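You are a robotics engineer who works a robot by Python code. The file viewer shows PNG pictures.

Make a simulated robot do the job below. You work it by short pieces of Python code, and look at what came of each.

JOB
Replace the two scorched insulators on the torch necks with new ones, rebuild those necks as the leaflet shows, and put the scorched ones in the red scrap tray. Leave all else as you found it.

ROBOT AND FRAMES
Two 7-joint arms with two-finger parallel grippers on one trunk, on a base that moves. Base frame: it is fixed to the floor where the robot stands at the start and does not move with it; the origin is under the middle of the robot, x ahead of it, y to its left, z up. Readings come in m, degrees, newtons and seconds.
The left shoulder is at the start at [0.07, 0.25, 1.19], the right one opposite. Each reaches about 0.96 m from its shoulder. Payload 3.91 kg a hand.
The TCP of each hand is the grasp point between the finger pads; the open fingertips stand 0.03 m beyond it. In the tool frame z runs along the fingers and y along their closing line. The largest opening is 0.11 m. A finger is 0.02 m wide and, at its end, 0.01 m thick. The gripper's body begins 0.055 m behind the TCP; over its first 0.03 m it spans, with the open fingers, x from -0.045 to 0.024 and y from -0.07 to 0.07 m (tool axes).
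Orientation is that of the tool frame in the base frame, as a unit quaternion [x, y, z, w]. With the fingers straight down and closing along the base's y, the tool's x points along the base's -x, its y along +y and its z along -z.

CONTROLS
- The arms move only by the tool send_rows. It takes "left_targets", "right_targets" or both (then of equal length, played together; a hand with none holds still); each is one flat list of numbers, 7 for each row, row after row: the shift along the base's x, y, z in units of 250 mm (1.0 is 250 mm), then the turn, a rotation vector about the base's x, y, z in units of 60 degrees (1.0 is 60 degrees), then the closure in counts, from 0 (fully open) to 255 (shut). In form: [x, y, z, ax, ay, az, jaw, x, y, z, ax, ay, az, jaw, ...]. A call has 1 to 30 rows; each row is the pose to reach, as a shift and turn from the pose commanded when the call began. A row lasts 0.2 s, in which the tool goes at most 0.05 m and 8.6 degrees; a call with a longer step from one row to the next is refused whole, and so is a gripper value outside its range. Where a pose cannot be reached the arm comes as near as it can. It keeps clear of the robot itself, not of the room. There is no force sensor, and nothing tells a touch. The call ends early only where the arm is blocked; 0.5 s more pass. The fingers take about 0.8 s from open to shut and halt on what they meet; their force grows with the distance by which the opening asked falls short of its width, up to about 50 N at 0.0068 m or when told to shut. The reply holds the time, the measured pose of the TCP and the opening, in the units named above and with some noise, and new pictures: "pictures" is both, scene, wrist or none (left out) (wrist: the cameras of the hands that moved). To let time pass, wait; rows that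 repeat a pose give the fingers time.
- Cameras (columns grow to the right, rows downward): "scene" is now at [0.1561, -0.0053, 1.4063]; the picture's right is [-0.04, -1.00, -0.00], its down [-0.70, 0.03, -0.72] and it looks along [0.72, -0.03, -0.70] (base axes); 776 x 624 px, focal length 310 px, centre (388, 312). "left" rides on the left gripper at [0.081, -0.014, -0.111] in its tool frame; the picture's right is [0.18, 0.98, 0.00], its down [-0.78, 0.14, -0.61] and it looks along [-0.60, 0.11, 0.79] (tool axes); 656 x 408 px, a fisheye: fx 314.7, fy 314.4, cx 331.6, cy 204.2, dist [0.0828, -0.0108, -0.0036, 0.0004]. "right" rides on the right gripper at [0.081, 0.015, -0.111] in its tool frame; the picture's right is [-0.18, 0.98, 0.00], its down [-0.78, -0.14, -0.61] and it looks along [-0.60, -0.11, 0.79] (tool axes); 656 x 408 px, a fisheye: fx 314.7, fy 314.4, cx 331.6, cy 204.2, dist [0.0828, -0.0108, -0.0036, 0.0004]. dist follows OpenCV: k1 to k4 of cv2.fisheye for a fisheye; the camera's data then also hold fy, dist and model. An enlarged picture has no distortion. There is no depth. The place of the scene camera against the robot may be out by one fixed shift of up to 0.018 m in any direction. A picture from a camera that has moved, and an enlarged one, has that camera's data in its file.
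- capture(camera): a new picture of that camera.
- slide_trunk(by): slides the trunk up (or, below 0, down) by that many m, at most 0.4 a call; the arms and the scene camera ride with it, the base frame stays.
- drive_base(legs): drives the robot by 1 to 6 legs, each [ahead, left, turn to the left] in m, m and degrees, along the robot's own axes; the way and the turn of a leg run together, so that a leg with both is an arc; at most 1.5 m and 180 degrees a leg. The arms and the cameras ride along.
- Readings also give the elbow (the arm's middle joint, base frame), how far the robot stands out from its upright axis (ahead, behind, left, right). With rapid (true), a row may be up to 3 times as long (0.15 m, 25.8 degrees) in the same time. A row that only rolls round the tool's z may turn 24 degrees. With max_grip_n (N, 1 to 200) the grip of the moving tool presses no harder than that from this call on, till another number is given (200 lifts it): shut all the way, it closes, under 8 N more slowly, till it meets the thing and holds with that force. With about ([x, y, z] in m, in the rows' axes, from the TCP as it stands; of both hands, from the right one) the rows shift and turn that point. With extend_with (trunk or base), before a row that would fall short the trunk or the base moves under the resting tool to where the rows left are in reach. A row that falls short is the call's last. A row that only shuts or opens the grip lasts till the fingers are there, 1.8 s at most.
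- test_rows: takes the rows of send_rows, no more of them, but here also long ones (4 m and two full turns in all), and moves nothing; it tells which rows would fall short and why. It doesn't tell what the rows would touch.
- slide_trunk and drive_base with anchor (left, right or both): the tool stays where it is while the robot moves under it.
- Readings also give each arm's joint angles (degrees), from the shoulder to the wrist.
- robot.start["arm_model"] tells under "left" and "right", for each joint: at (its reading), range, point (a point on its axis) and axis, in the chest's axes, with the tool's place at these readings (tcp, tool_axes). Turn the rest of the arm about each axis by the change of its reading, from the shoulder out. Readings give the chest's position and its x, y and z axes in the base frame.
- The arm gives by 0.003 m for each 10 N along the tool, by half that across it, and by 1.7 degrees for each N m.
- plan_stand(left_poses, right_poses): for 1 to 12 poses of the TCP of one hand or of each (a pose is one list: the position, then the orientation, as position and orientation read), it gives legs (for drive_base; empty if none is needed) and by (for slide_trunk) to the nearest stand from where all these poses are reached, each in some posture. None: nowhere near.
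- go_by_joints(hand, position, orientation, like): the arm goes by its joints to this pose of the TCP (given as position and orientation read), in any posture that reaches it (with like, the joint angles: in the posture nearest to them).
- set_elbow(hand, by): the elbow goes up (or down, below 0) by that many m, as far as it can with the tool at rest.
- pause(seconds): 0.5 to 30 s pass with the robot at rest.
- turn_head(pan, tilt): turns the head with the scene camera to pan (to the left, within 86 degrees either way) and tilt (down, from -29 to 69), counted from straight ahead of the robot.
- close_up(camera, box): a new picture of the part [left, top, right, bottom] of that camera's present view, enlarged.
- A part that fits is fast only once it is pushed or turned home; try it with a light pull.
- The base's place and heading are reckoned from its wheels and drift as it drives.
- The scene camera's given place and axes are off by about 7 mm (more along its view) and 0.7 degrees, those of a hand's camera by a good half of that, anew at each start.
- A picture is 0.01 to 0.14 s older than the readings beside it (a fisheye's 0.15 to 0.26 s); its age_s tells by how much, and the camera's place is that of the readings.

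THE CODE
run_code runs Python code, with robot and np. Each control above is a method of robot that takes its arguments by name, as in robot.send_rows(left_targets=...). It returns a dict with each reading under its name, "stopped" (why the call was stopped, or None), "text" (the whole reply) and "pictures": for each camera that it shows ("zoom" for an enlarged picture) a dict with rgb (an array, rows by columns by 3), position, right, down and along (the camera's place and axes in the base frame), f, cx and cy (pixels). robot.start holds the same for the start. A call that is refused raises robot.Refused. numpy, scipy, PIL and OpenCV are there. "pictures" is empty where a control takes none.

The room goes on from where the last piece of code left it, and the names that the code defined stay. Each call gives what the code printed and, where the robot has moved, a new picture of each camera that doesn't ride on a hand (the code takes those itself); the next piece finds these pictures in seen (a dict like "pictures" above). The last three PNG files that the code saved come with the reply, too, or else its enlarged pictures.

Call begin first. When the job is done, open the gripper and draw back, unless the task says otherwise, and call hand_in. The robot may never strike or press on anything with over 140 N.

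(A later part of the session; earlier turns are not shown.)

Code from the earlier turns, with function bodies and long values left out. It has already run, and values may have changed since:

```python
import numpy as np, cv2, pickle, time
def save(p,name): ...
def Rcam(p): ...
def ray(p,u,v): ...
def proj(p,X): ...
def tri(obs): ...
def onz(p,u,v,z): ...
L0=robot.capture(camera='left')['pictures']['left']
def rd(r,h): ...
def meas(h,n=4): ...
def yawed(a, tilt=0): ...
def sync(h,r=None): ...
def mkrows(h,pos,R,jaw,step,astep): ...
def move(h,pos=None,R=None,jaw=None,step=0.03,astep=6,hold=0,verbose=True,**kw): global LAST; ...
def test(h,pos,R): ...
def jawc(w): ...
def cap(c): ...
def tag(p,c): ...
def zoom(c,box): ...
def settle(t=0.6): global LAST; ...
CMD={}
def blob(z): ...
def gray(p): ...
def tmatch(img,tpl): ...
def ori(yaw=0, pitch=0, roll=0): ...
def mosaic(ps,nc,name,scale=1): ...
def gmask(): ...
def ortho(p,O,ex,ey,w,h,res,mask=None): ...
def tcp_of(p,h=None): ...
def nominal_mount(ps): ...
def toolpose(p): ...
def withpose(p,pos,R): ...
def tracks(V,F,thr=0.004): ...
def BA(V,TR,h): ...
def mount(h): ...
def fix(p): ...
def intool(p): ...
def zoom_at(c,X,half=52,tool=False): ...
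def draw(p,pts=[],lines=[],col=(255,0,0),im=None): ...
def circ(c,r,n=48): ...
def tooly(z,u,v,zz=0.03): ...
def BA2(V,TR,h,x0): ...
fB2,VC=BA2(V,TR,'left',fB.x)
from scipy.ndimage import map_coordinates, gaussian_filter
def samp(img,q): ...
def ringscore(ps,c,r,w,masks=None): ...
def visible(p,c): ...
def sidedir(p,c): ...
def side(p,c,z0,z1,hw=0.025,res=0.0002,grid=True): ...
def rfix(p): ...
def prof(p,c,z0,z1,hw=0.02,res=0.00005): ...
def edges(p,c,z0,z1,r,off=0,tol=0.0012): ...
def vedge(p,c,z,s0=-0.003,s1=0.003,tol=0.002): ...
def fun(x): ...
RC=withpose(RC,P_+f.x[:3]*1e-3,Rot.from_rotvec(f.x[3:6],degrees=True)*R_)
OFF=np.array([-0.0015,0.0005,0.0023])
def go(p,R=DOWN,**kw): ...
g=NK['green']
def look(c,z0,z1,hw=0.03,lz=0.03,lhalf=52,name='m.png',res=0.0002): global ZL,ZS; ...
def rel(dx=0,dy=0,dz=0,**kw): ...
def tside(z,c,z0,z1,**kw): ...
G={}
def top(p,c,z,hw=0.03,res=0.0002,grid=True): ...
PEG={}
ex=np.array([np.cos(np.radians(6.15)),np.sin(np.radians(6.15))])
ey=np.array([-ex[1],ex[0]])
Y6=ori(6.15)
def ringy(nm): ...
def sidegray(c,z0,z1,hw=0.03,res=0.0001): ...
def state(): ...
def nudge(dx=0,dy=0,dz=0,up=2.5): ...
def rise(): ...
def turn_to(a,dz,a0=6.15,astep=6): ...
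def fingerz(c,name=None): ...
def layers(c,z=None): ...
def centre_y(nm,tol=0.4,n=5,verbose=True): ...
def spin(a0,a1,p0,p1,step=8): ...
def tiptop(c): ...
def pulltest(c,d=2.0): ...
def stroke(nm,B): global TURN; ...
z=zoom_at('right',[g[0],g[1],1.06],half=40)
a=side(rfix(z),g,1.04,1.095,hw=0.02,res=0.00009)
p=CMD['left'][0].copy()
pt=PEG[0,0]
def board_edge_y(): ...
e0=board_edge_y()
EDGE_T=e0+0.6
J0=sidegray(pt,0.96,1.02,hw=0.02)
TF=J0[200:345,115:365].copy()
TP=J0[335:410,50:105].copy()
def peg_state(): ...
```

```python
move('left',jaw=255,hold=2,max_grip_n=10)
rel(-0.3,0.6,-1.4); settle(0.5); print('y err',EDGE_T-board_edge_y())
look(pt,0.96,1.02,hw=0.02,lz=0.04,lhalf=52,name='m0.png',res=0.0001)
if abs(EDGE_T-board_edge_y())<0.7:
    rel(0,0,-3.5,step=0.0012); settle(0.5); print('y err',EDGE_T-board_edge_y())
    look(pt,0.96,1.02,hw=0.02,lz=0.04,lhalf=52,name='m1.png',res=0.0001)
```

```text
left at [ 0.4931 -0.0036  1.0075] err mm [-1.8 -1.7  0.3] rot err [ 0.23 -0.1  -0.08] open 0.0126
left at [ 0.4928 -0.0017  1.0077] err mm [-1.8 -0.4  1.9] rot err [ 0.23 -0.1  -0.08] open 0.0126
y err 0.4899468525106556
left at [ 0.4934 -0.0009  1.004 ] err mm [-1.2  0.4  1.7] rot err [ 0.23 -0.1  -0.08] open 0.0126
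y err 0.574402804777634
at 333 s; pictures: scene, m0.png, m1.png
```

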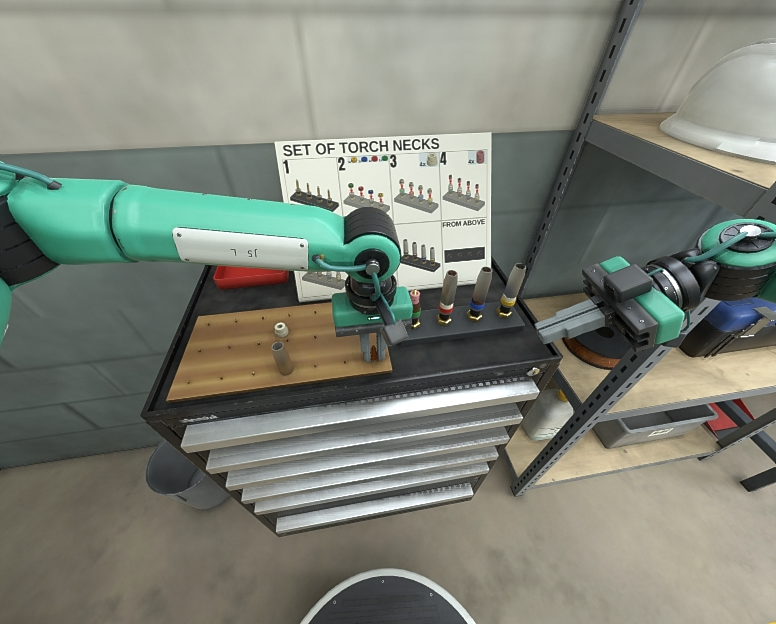

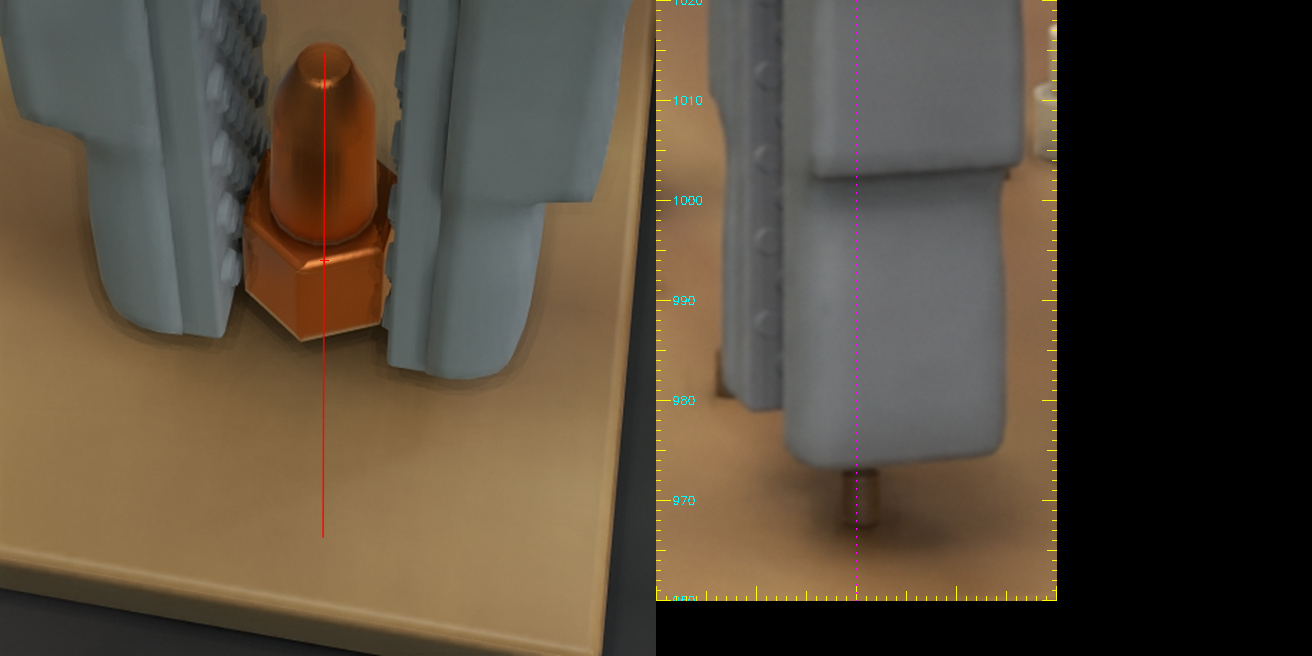

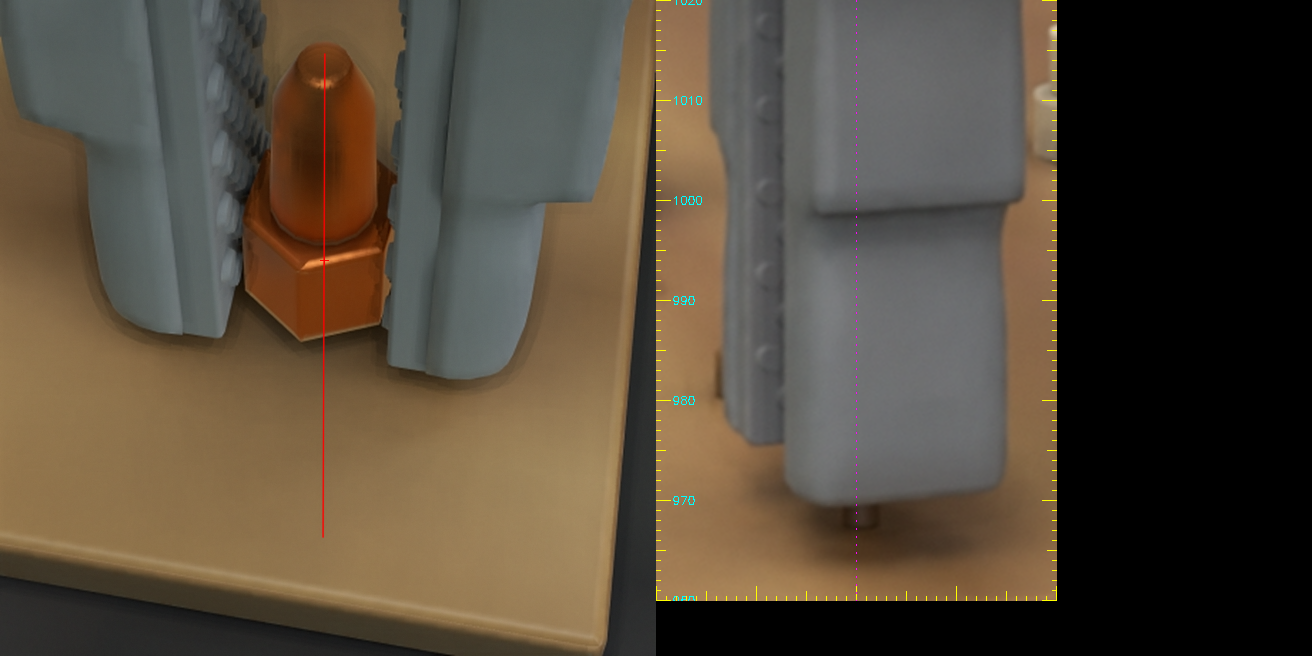

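```python
rel(0.2,-0.3,-3.6,step=0.0012); settle(0.5); print('y err',EDGE_T-board_edge_y())
look(pt,0.96,1.02,hw=0.02,lz=0.04,lhalf=52,name='m0.png',res=0.0001); G['tip_park']=(CMD['left'][0].copy(),toolpose(ZL)[0])
move('left',jaw=jawc(0.026),hold=4); settle(0.5)
rel(0,0,35,step=0.007); settle(0.5)
look(pt,0.96,1.02,hw=0.02,lz=0.05,lhalf=52,name='m1.png',res=0.0001)
```

```text
left at [ 0.4921 -0.0025  1.0001] err mm [-2.7 -0.9  1.4] rot err [ 0.23 -0.1  -0.08] open 0.0126
y err -0.45218522444454834
left at [ 0.4923 -0.0023  1.0003] err mm [-2.5 -0.7  1.6] rot err [-0.23  0.1  -0.08] open 0.0257
left at [ 0.492  -0.0022  1.0356] err mm [-2.8 -0.6  1.9] rot err [-0.23  0.1  -0.08] open 0.0257
at 338 s; pictures: scene, m0.png, m1.png
```

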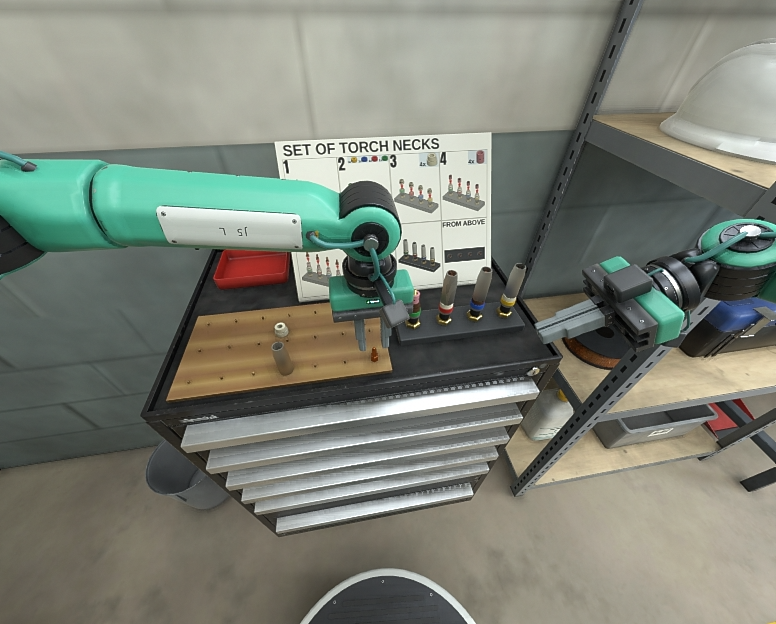

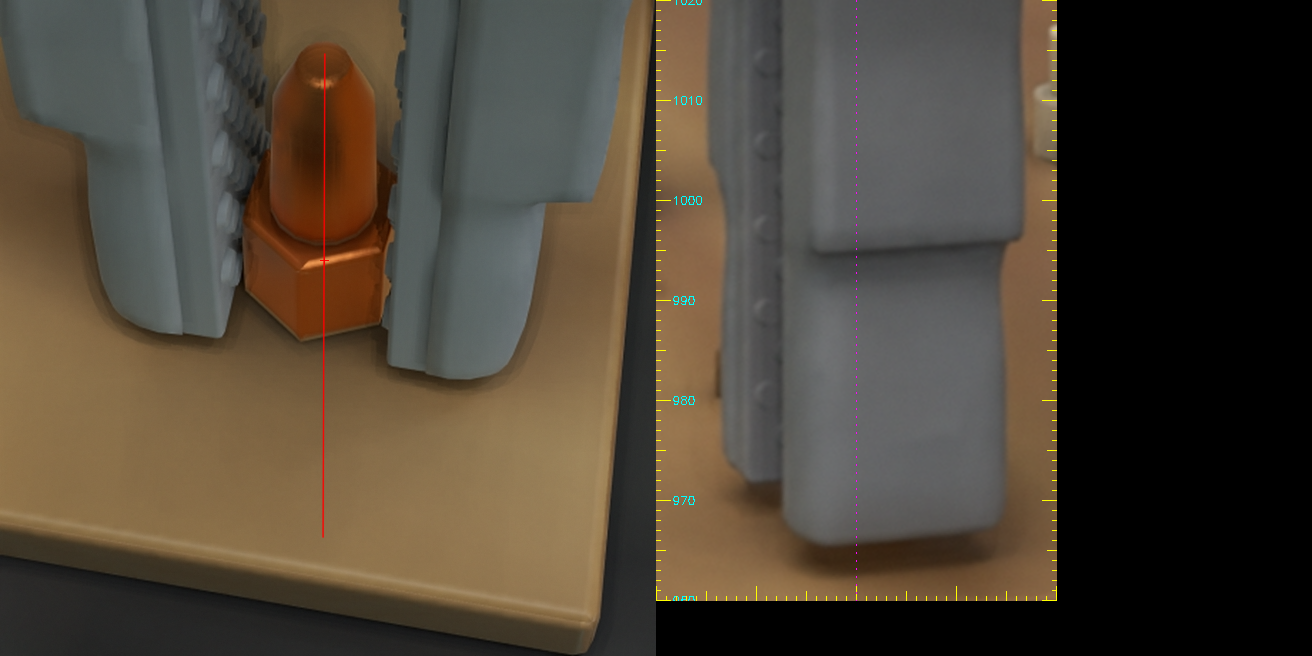

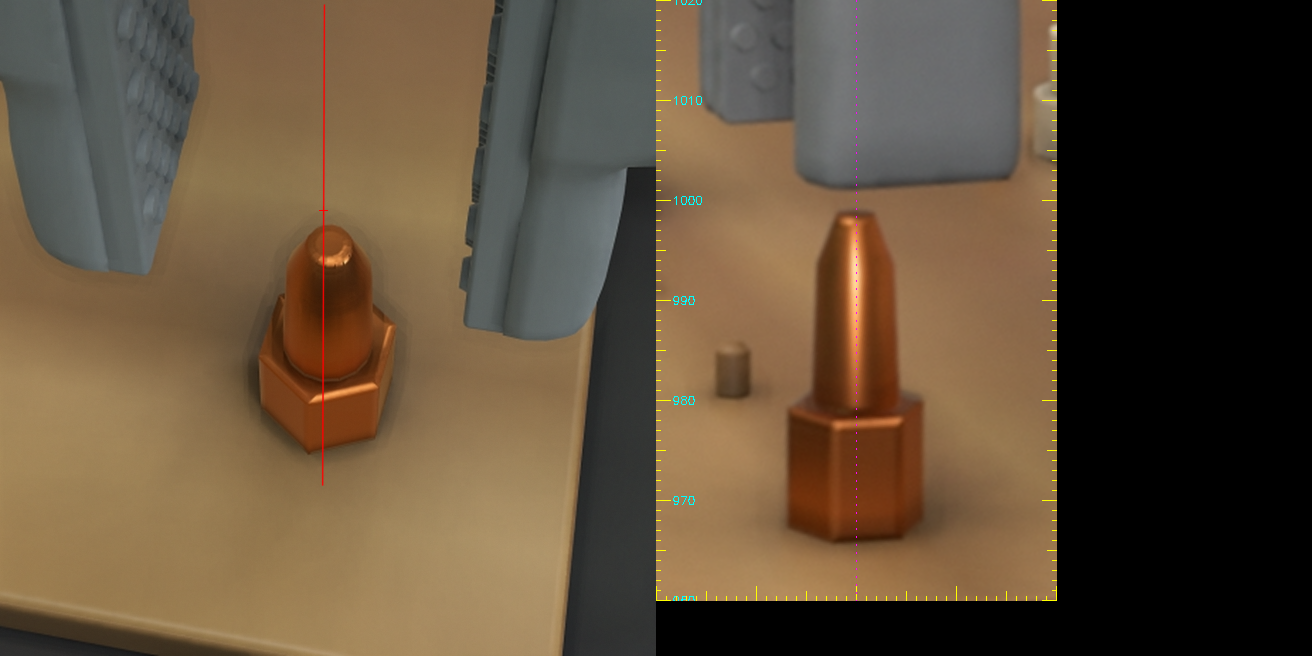

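```python
go([pt[0],pt[1],1.12],Y6,step=0.02); go([g[0],g[1],1.12],Y6,step=0.02,jaw=jawc(0.028)); go([g[0],g[1],1.085],Y6,step=0.008); settle(0.5); centre_y('green',tol=0.6)
rel(0,0,-13,step=0.004); settle(0.5); centre_y('green',tol=0.4)
move('left',jaw=255,hold=4,max_grip_n=15); settle(0.5)
look(g,1.0,1.08,hw=0.025,lz=0.04,lhalf=52,name='m0.png',res=0.000125); G['g_dif']=(CMD['left'][0].copy(),toolpose(ZL)[0]); print(G['g_dif'])
rel(0,0,4,step=0.0015); settle(0.5)
look(g,1.0,1.08,hw=0.025,lz=0.04,lhalf=52,name='m1.png',res=0.000125)
```

```text
left at [ 0.4925 -0.0001  1.1189] err mm [-1.4  1.2  1.2] rot err [-0.34 -0.02 -0.08] open 0.0257
left at [ 0.5613 -0.074   1.1202] err mm [-1.5  1.4  2.5] rot err [ 0.01 -0.11 -0.08] open 0.0285
left at [ 0.5602 -0.0758  1.0853] err mm [-2.6 -0.4  2.6] rot err [ 0.01 -0.23 -0.08] open 0.0285
dy -0.25 w 25.1 [ 0.5598 -0.0752  1.0858]
left at [ 0.5611 -0.0752  1.0717] err mm [-1.7  0.2  2. ] rot err [-0.1  -0.23 -0.08] open 0.0285
dy 0.76 w 25.0 [ 0.5606 -0.0751  1.0718]
dy 0.67 w 25.25 [ 0.5604 -0.0753  1.0706]
dy -0.35 w 25.2 [ 0.5601 -0.0748  1.0713]
left at [ 0.5593 -0.0752  1.0719] err mm [-3.4 -0.7  2.2] rot err [ 0.22  0.13 -0.08] open 0.0147
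(array([ 0.5627, -0.0745,  1.0697]), array([ 0.5593, -0.0749,  1.071 ]))
left at [ 0.5601 -0.0748  1.0764] err mm [-2.6 -0.3  2.7] rot err [ 0.22  0.13 -0.08] open 0.0146
at 352 s; pictures: scene, m0.png, m1.png
```

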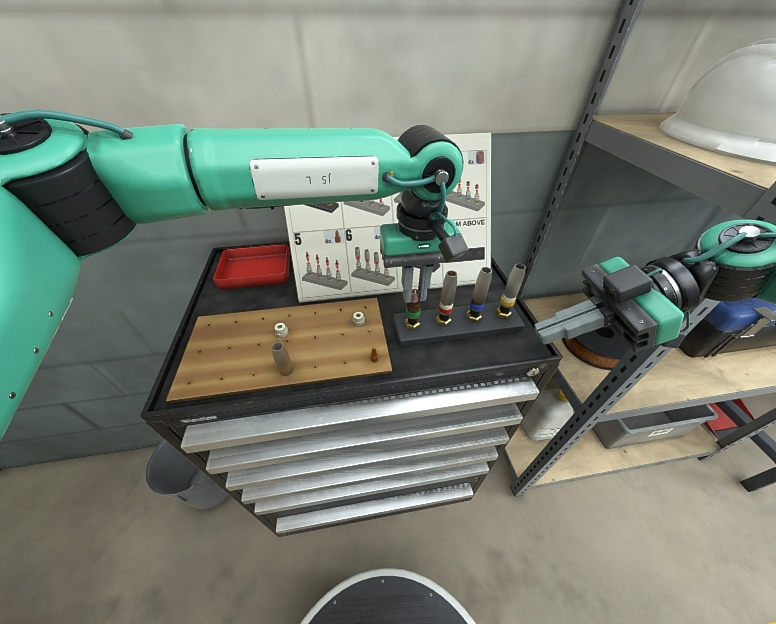

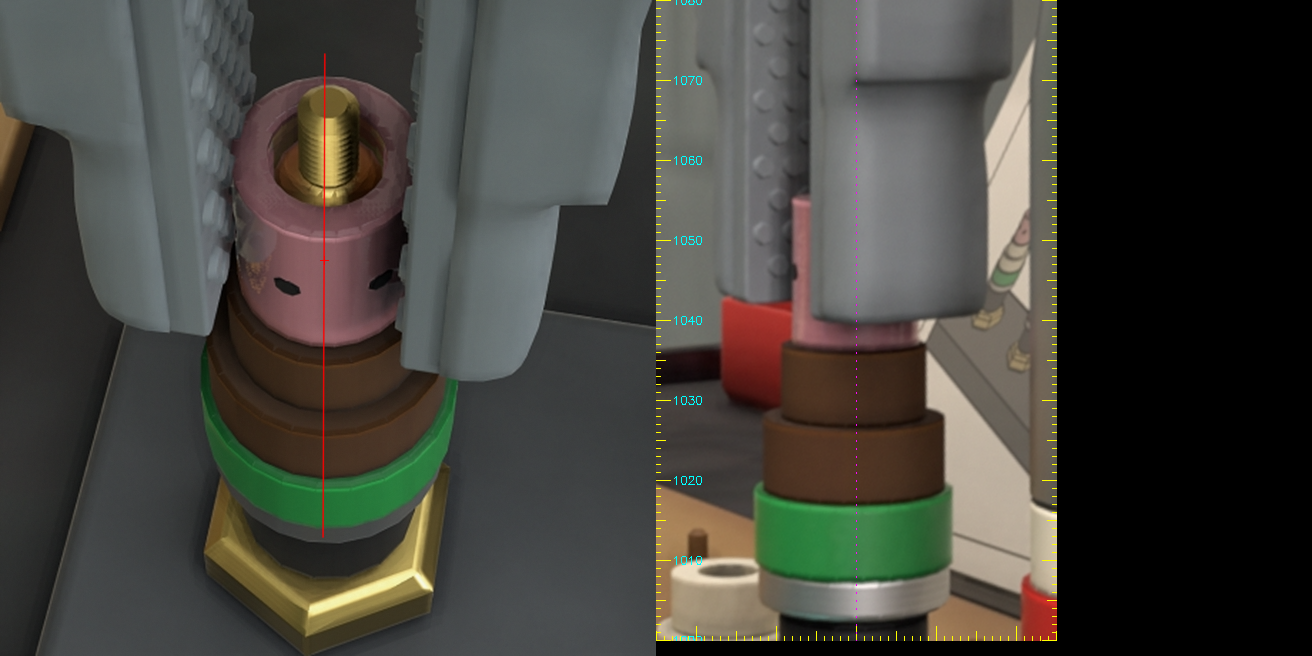

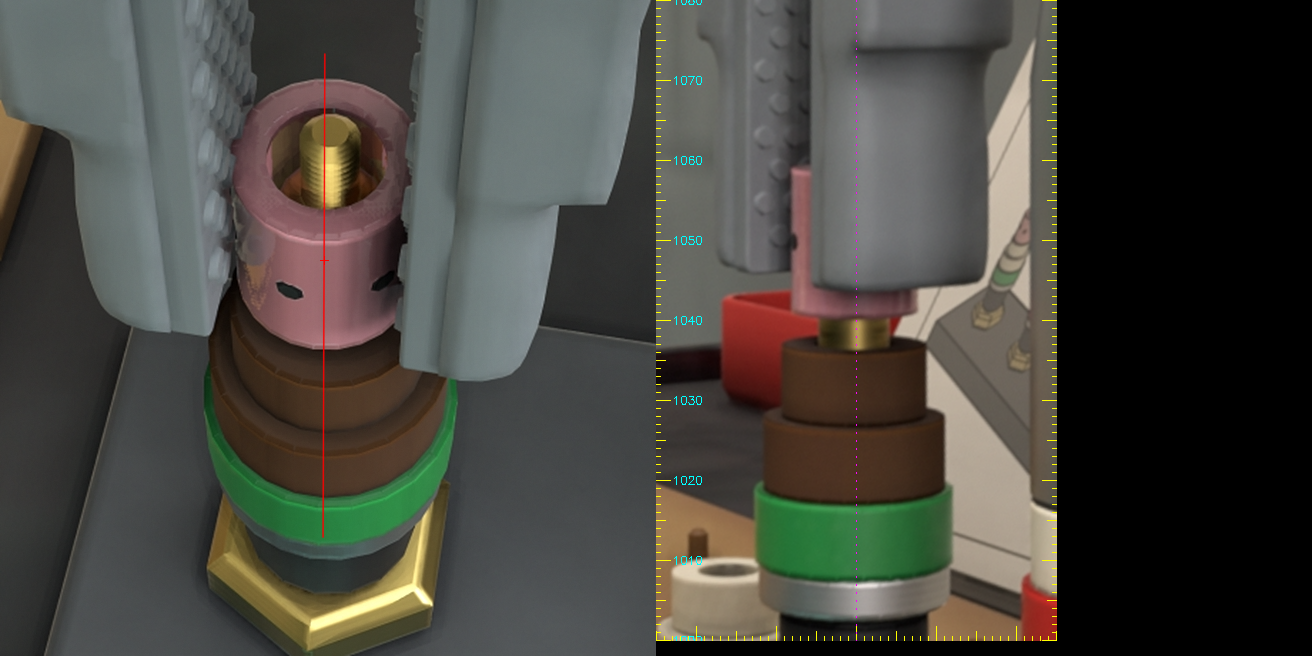

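```python
rel(0,0,30,step=0.0025); settle(0.5)
look(g,1.02,1.10,hw=0.025,lz=0.05,lhalf=52,name='m0.png',res=0.000125); print(toolpose(ZL)[0])
pd_=PEG[1,2]
rel(0,0,15,step=0.008); go([pd_[0],pd_[1],1.12],Y6,step=0.02); go([pd_[0],pd_[1],1.020],Y6,step=0.012); settle(0.6)
look(pd_,0.96,1.02,hw=0.02,lz=0.04,lhalf=52,name='m1.png',res=0.0001); print(toolpose(ZL)[0])
```

```text
left at [ 0.5603 -0.0748  1.105 ] err mm [-2.4 -0.3  1.3] rot err [ 0.22  0.13 -0.08] open 0.014
[ 0.5604 -0.0751  1.1053]
left at [ 0.5614 -0.0736  1.1198] err mm [-1.3  0.9  1.1] rot err [ 0.34  0.13 -0.08] open 0.014
left at [0.5431 0.1043 1.1179] err mm [-4.   0.8  0.2] rot err [ 0.11  0.12 -0.08] open 0.014
left at [0.5444 0.1036 1.0205] err mm [-2.7  0.1  2.8] rot err [-0.1  -0.23  0.04] open 0.014
[0.5448 0.1036 1.0201]
at 361 s; pictures: scene, m0.png, m1.png
```

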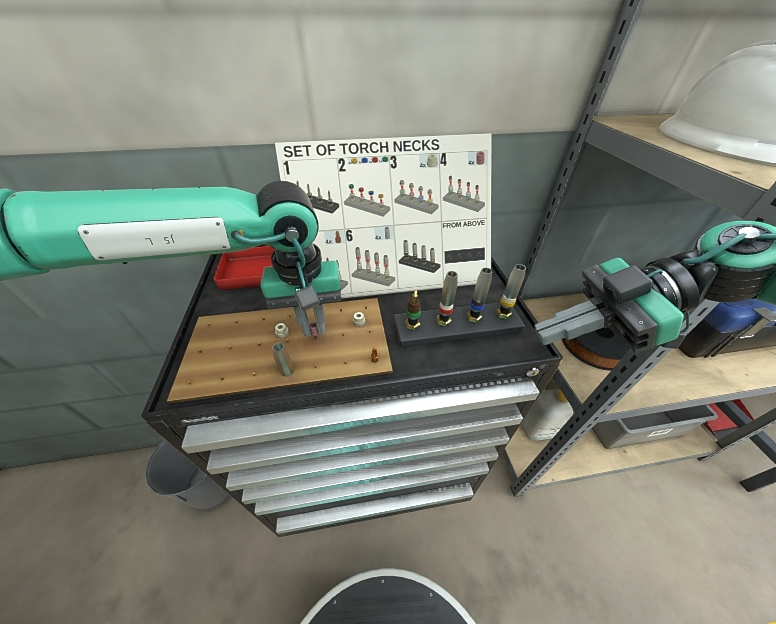

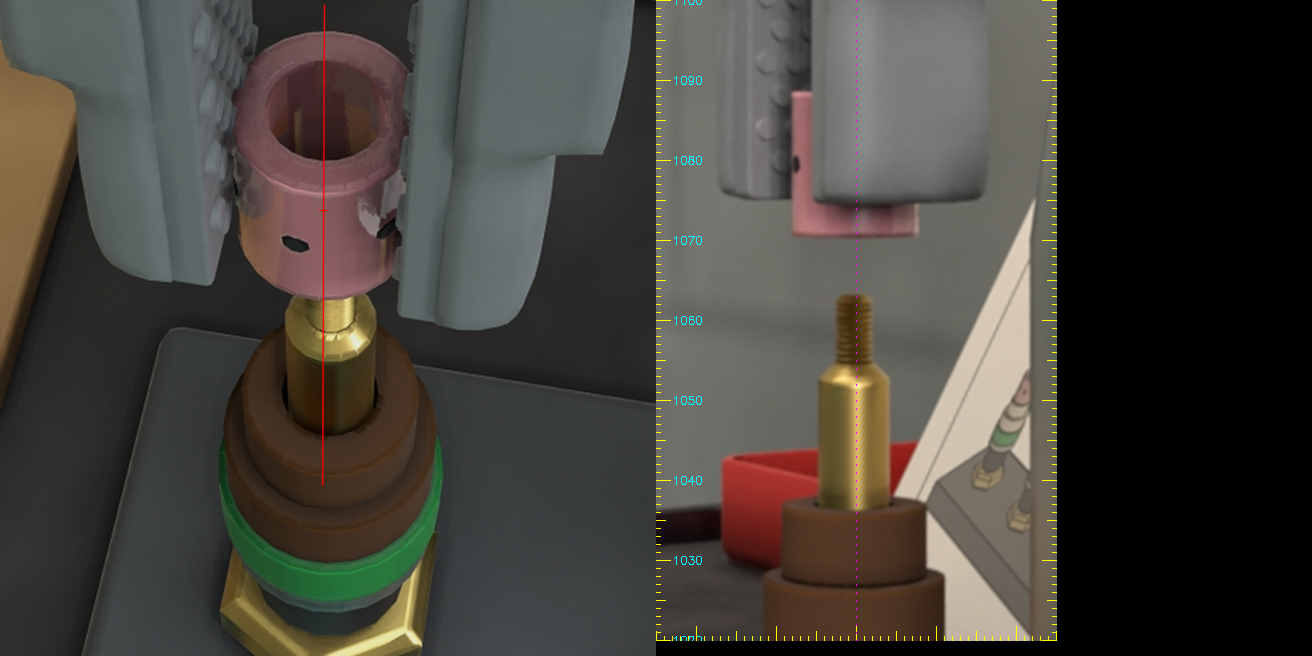

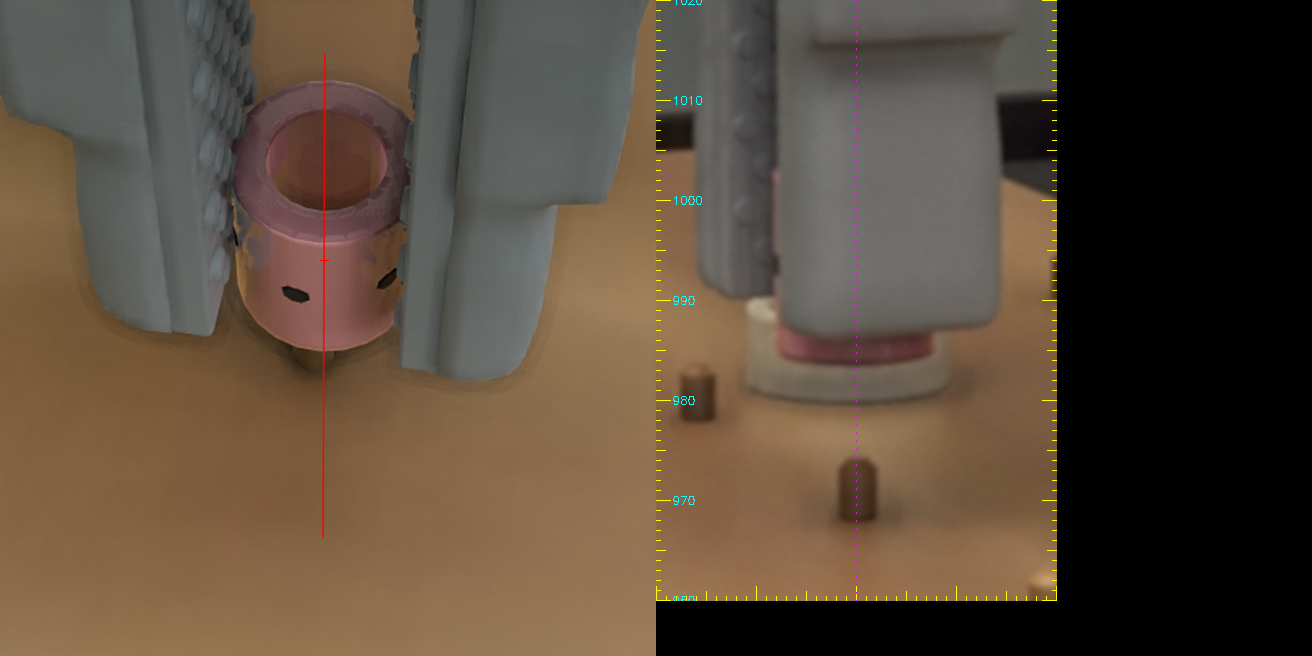

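```python
rel(0.2,0.9,-14,step=0.004); rel(0,0,-2.8,step=0.0014); settle(0.5)
look(pd_,0.96,1.02,hw=0.02,lz=0.04,lhalf=52,name='m0.png',res=0.0001); G['dif_park']=(CMD['left'][0].copy(),toolpose(ZL)[0]); print(G['dif_park'])
move('left',jaw=jawc(0.028),hold=4); settle(0.5); rel(0,0,30,step=0.007)
go([pd_[0],pd_[1],1.12],Y6,step=0.02); go([g[0],g[1],1.12],Y6,step=0.02,jaw=jawc(0.034)); go([g[0],g[1],1.075],Y6,step=0.008); settle(0.5); centre_y('green',tol=0.6)
look(g,1.0,1.08,hw=0.025,lz=0.04,lhalf=52,name='m1.png',res=0.000125)
```

```text
left at [0.5449 0.1055 1.0053] err mm [-2.4  1.1  1.6] rot err [-0.1  -0.23  0.04] open 0.014
left at [0.5444 0.1056 1.0022] err mm [-2.9  1.2  1.3] rot err [-0.1  -0.23  0.04] open 0.014
(array([0.5473, 0.1044, 1.0009]), array([0.5448, 0.105 , 1.0027]))
left at [0.5441 0.1055 1.0023] err mm [-3.2  1.1  1.4] rot err [-0.1  -0.23  0.04] open 0.0284
left at [0.5459 0.1041 1.0322] err mm [-1.4 -0.3  1.3] rot err [-0.1  -0.23  0.04] open 0.0284
left at [0.5431 0.1031 1.1174] err mm [-4.  -0.4 -0.3] rot err [-0.1  -0.23  0.04] open 0.0284
left at [ 0.5612 -0.0733  1.1227] err mm [-1.6  2.1  5. ] rot err [-0.11 -0.12  0.04] open 0.0345
left at [ 0.5605 -0.074   1.0738] err mm [-2.3  1.4  1.1] rot err [-0.11 -0.12  0.04] open 0.0345
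dy -0.18 w 25.2 [ 0.5604 -0.0741  1.0748]
at 373 s; pictures: scene, m0.png, m1.png
```

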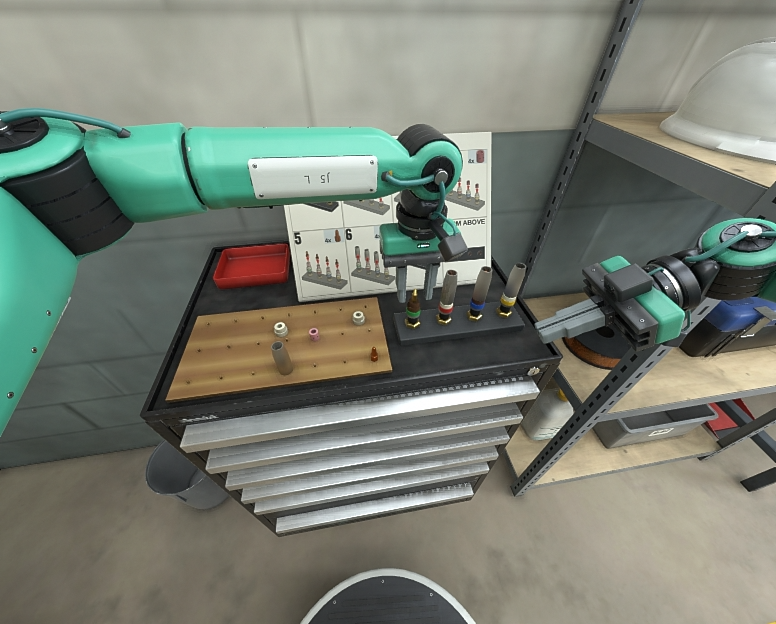

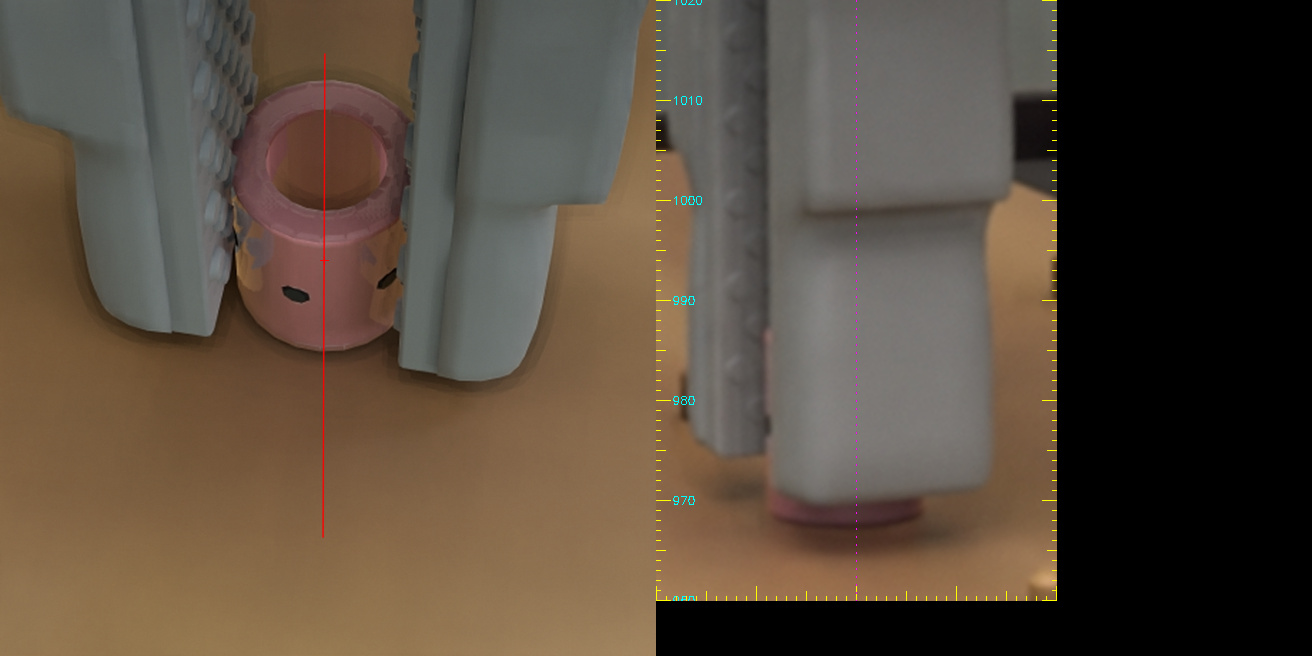

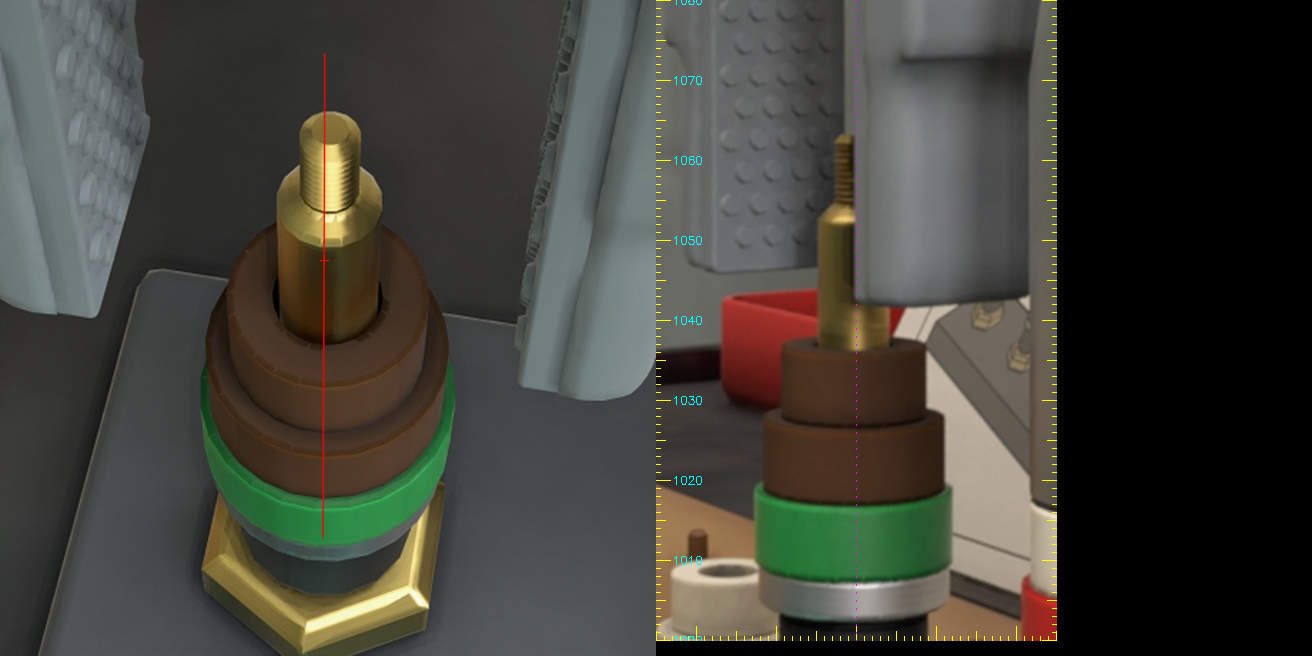

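```python
move('left',jaw=jawc(0.029),hold=2,verbose=False)
rel(0.3,0,-14.3,step=0.004); settle(0.5); centre_y('green',tol=0.4)
move('left',jaw=255,hold=4,max_grip_n=15); settle(0.5)
G['g_ins']=(CMD['left'][0].copy(),toolpose(cap('left'))[0]); print(G['g_ins'])
rel(0,0,4,step=0.0015); settle(0.5)
look(g,1.0,1.08,hw=0.025,lz=0.04,lhalf=52,name='m0.png',res=0.000125)
# tray and leaflet geometry
oo=[ortho(p,[0.86,0.40,0.99],[0,-1,0],[-1,0,0],600,480,0.0005) for p in (fix(tag(L0,'left')|{'rd':robot.start}),VC[2],VC[3],VC[9])]
mosaic([o[0] for o in oo],2,'m1.png')
```

```text
left at [ 0.5594 -0.0747  1.0615] err mm [-3.7  0.7  3.1] rot err [ 0.14 -0.45  0.04] open 0.0302
dy 0.08 w 25.2 [ 0.5596 -0.0743  1.0605]
left at [ 0.5597 -0.0751  1.0615] err mm [-3.4  0.3  3.1] rot err [ 0.01 -0.23  0.04] open 0.0177
(array([ 0.5631, -0.0754,  1.0584]), array([ 0.5598, -0.0755,  1.0609]))
left at [ 0.5625 -0.0763  1.0645] err mm [-0.6 -0.9  2.1] rot err [0.   0.   0.04] open 0.0177
at 380 s; pictures: scene, m0.png, m1.png
```

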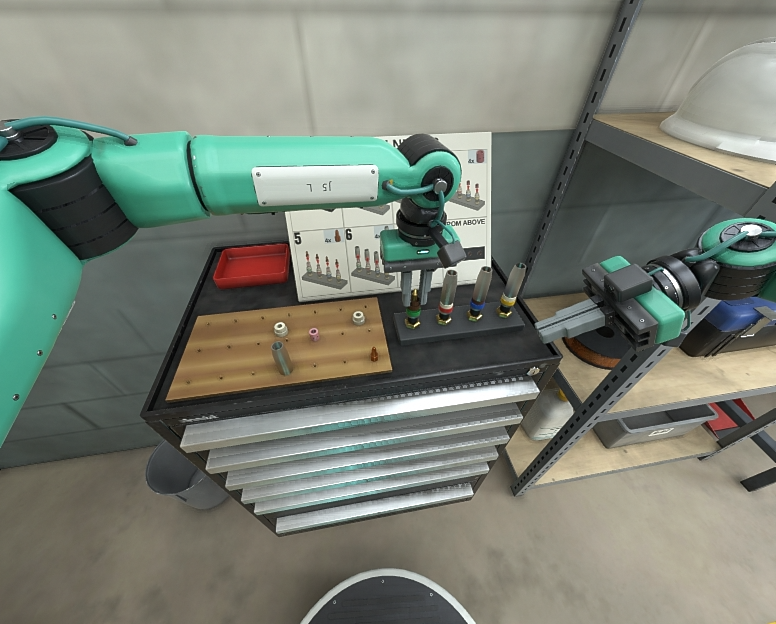

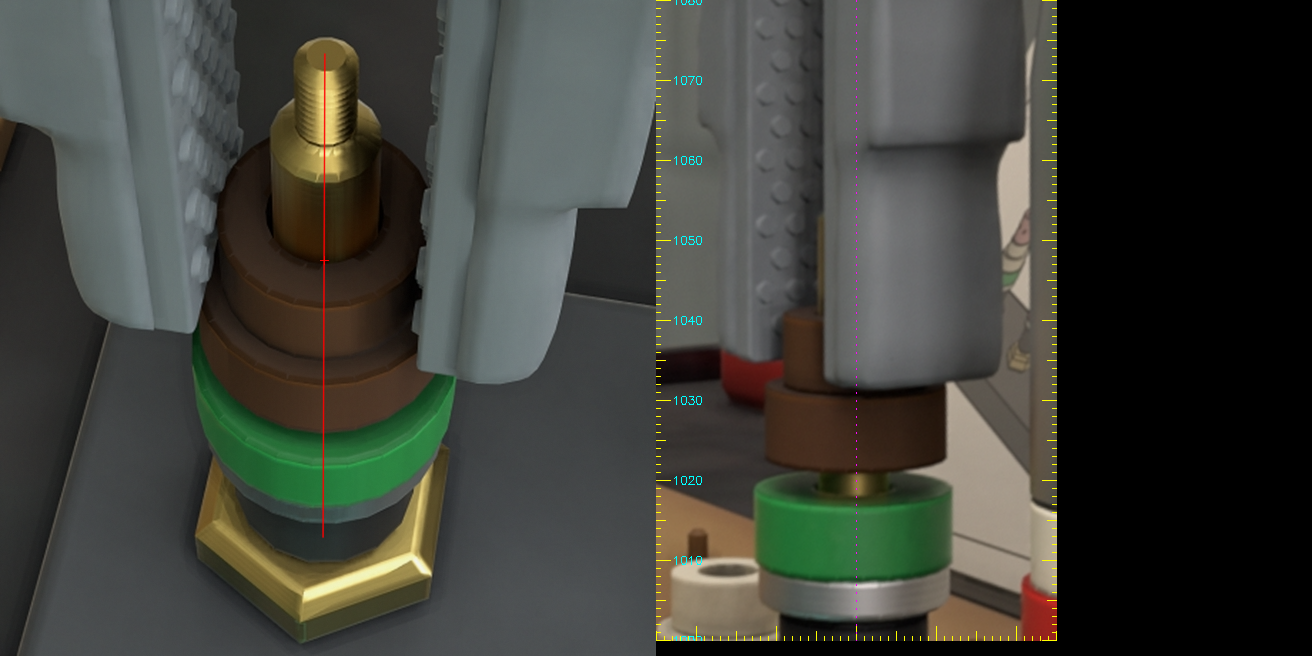

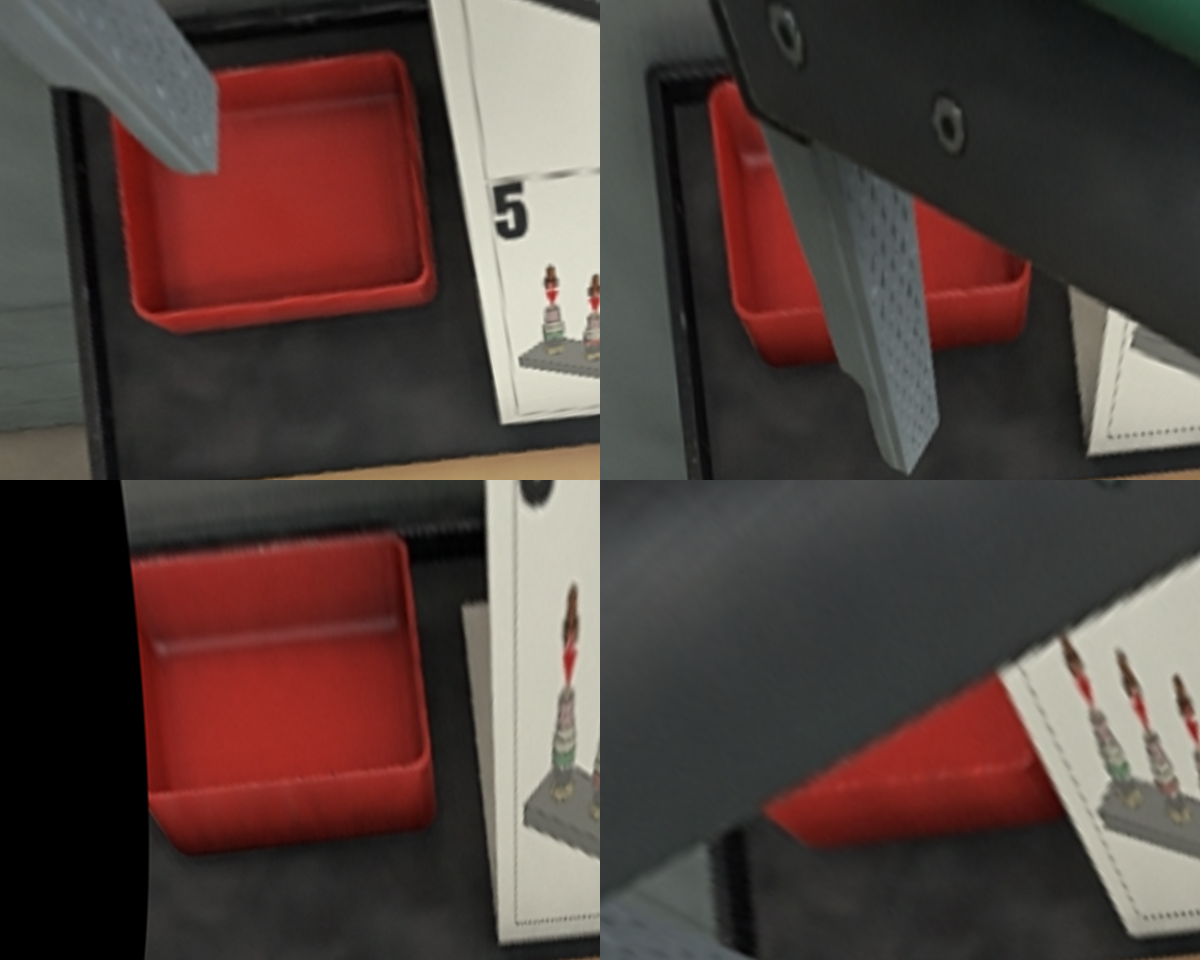

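```python
rel(-0.3,0,50,step=0.003); settle(0.5)
look(g,1.0,1.10,hw=0.025,lz=0.05,lhalf=52,name='m0.png',res=0.00016)
go([g[0],g[1],1.135],Y6,step=0.01); go([0.56,0.29,1.135],Y6,step=0.03)
print(test('left',np.array([0.752,0.295,1.06]),Y6))
go([0.752,0.295,1.10],Y6,step=0.025); settle(0.5); TA=cap('left')
go([0.752,0.295,1.03],Y6,step=0.012); settle(0.5); TB=cap('left'); print(LAST['left_elbow'])
mosaic([TA,TB],2,'m1.png')
```

```text
left at [ 0.5624 -0.0761  1.1135] err mm [-0.4 -0.7  1.1] rot err [ 0.12 -0.11 -0.08] open 0.0177
left at [ 0.5604 -0.0759  1.1346] err mm [-2.4 -0.5  1.9] rot err [ 0.01 -0.11 -0.08] open 0.0177
left at [0.5603 0.2936 1.134 ] err mm [-1.2  4.1  1.3] rot err [0.   0.   0.04] open 0.0177
every row is in reach
left at [0.753  0.2983 1.0984] err mm [-0.5  3.8  0.7] rot err [-0.11 -0.01  0.16] open 0.0177
left at [0.7506 0.2954 1.028 ] err mm [-2.9  0.9  0.3] rot err [ 0.01 -0.11 -0.08] open 0.0177
[0.4102, 0.4555, 1.2258]
at 393 s; pictures: scene, m0.png, m1.png
```

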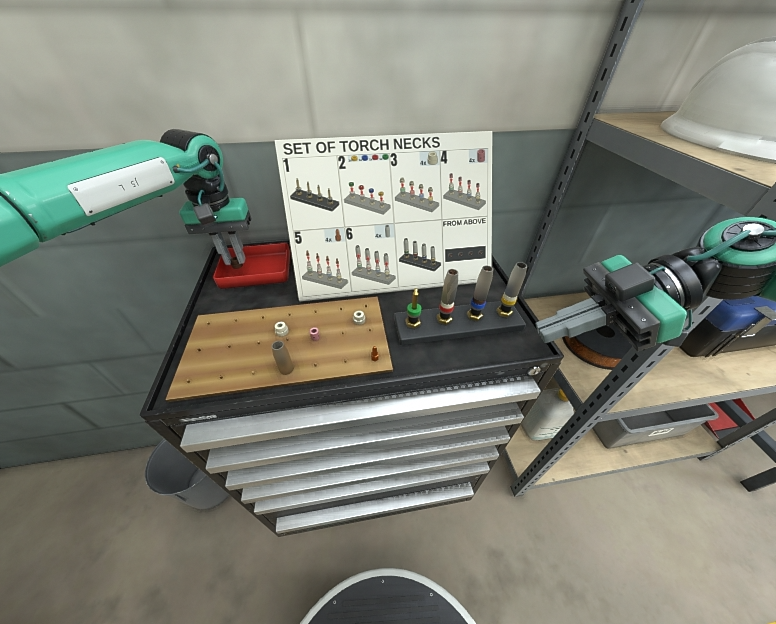

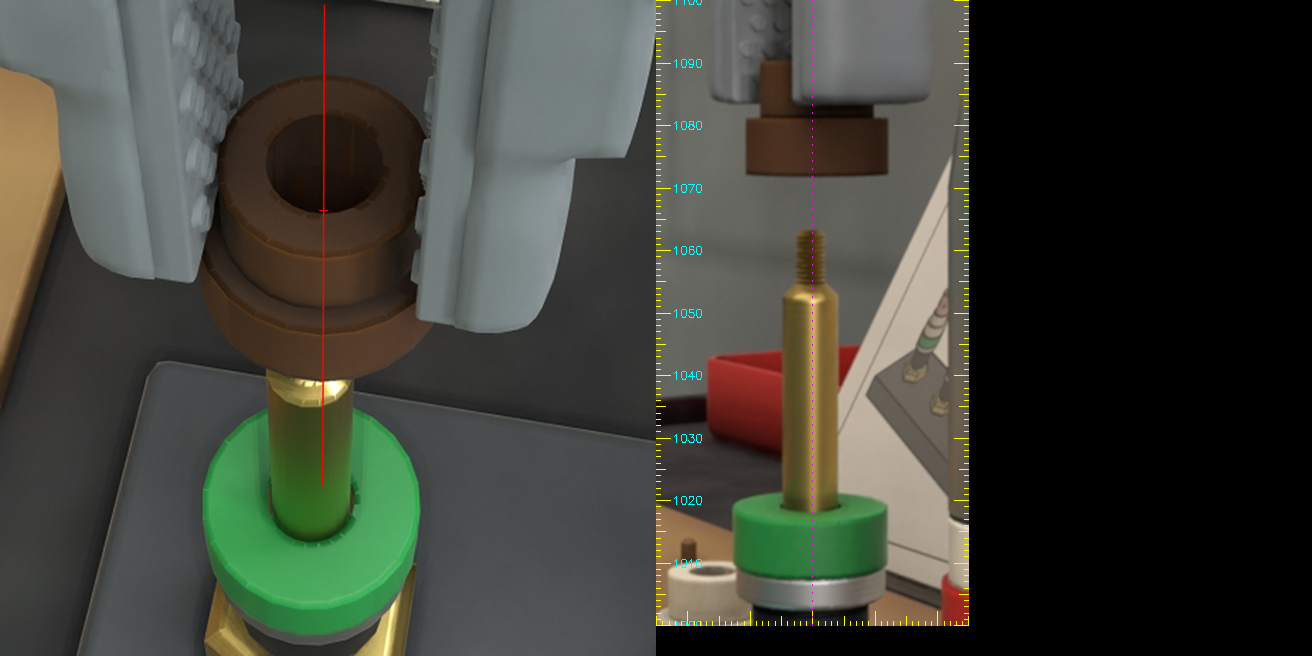

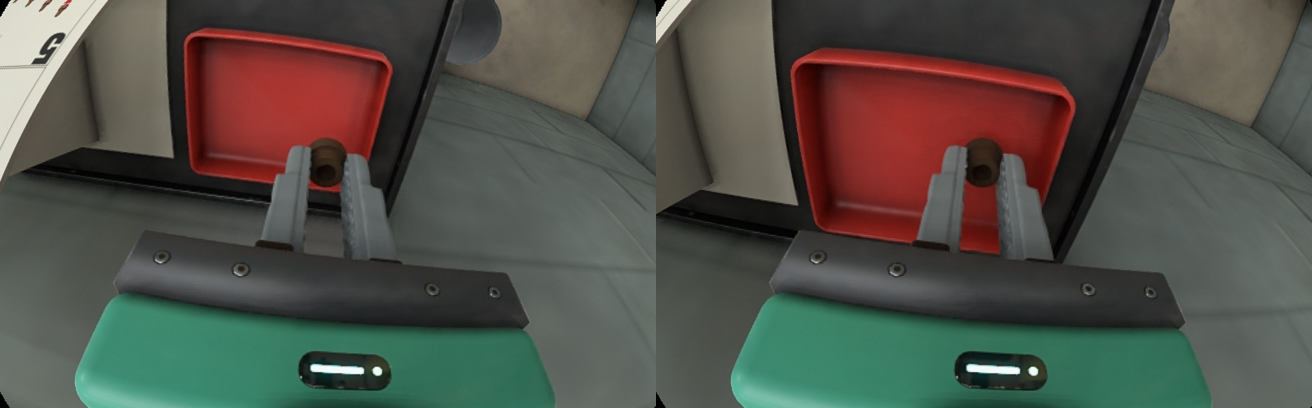

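```python
a,b=fix(TA),fix(TB)
print(tri([(a,172.5,158),(b,141,205)]),tri([(a,202,29),(b,166,48)]),tri([(a,208,153),(b,179,203)]),tri([(a,391,67),(b,418,100)]))
go([0.757,0.293,1.012],Y6,step=0.005); settle(0.5)
def handz(): return toolpose(cap('left'))[0]
ims=[]
z0=zoom_at('left',[0,0,0.035],tool=True); T0=gray(z0)[330:560,220:440]
for i in range(4):
    rel(0,0,-2,step=0.001,verbose=False); settle(0.5); z=zoom_at('left',[0,0,0.035],tool=True)
    print(handz(),CMD['left'][0][2]+OFF[2],tmatch(gray(z),T0)); ims.append(z['rgb'][::-1,::-1][::2,::2])
mosaic(ims,4,'m.png')
```

```text
(array([0.8416, 0.1708, 0.9648]), array([0.0004, 0.0004])) (array([0.7216, 0.1845, 0.9502]), array([0., 0.])) (array([0.8198, 0.2084, 0.9763]), array([0.001, 0.001])) (array([0.7074, 0.3351, 0.9782]), array([0.0005, 0.0005]))
left at [0.756  0.293  1.0101] err mm [-2.5  0.5  0.4] rot err [ 0.    0.   -0.08] open 0.0177
[0.7557 0.2935 1.0075] 1.01 (np.float64(219.97515860013664), np.float64(330.0366566888988), np.float32(0.9969192))
[0.757  0.2937 1.0071] 1.008 (np.float64(219.96185944601893), np.float64(330.13789877295494), np.float32(0.9944037))
[0.7557 0.2938 1.0057] 1.006 (np.float64(219.95516848564148), np.float64(330.23051719367504), np.float32(0.9889498))
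[0.7566 0.2943 1.0054] 1.004 (np.float64(219.96792934462428), np.float64(330.2030107229948), np.float32(0.99184763))
at 399 s; pictures: scene, m.png
```

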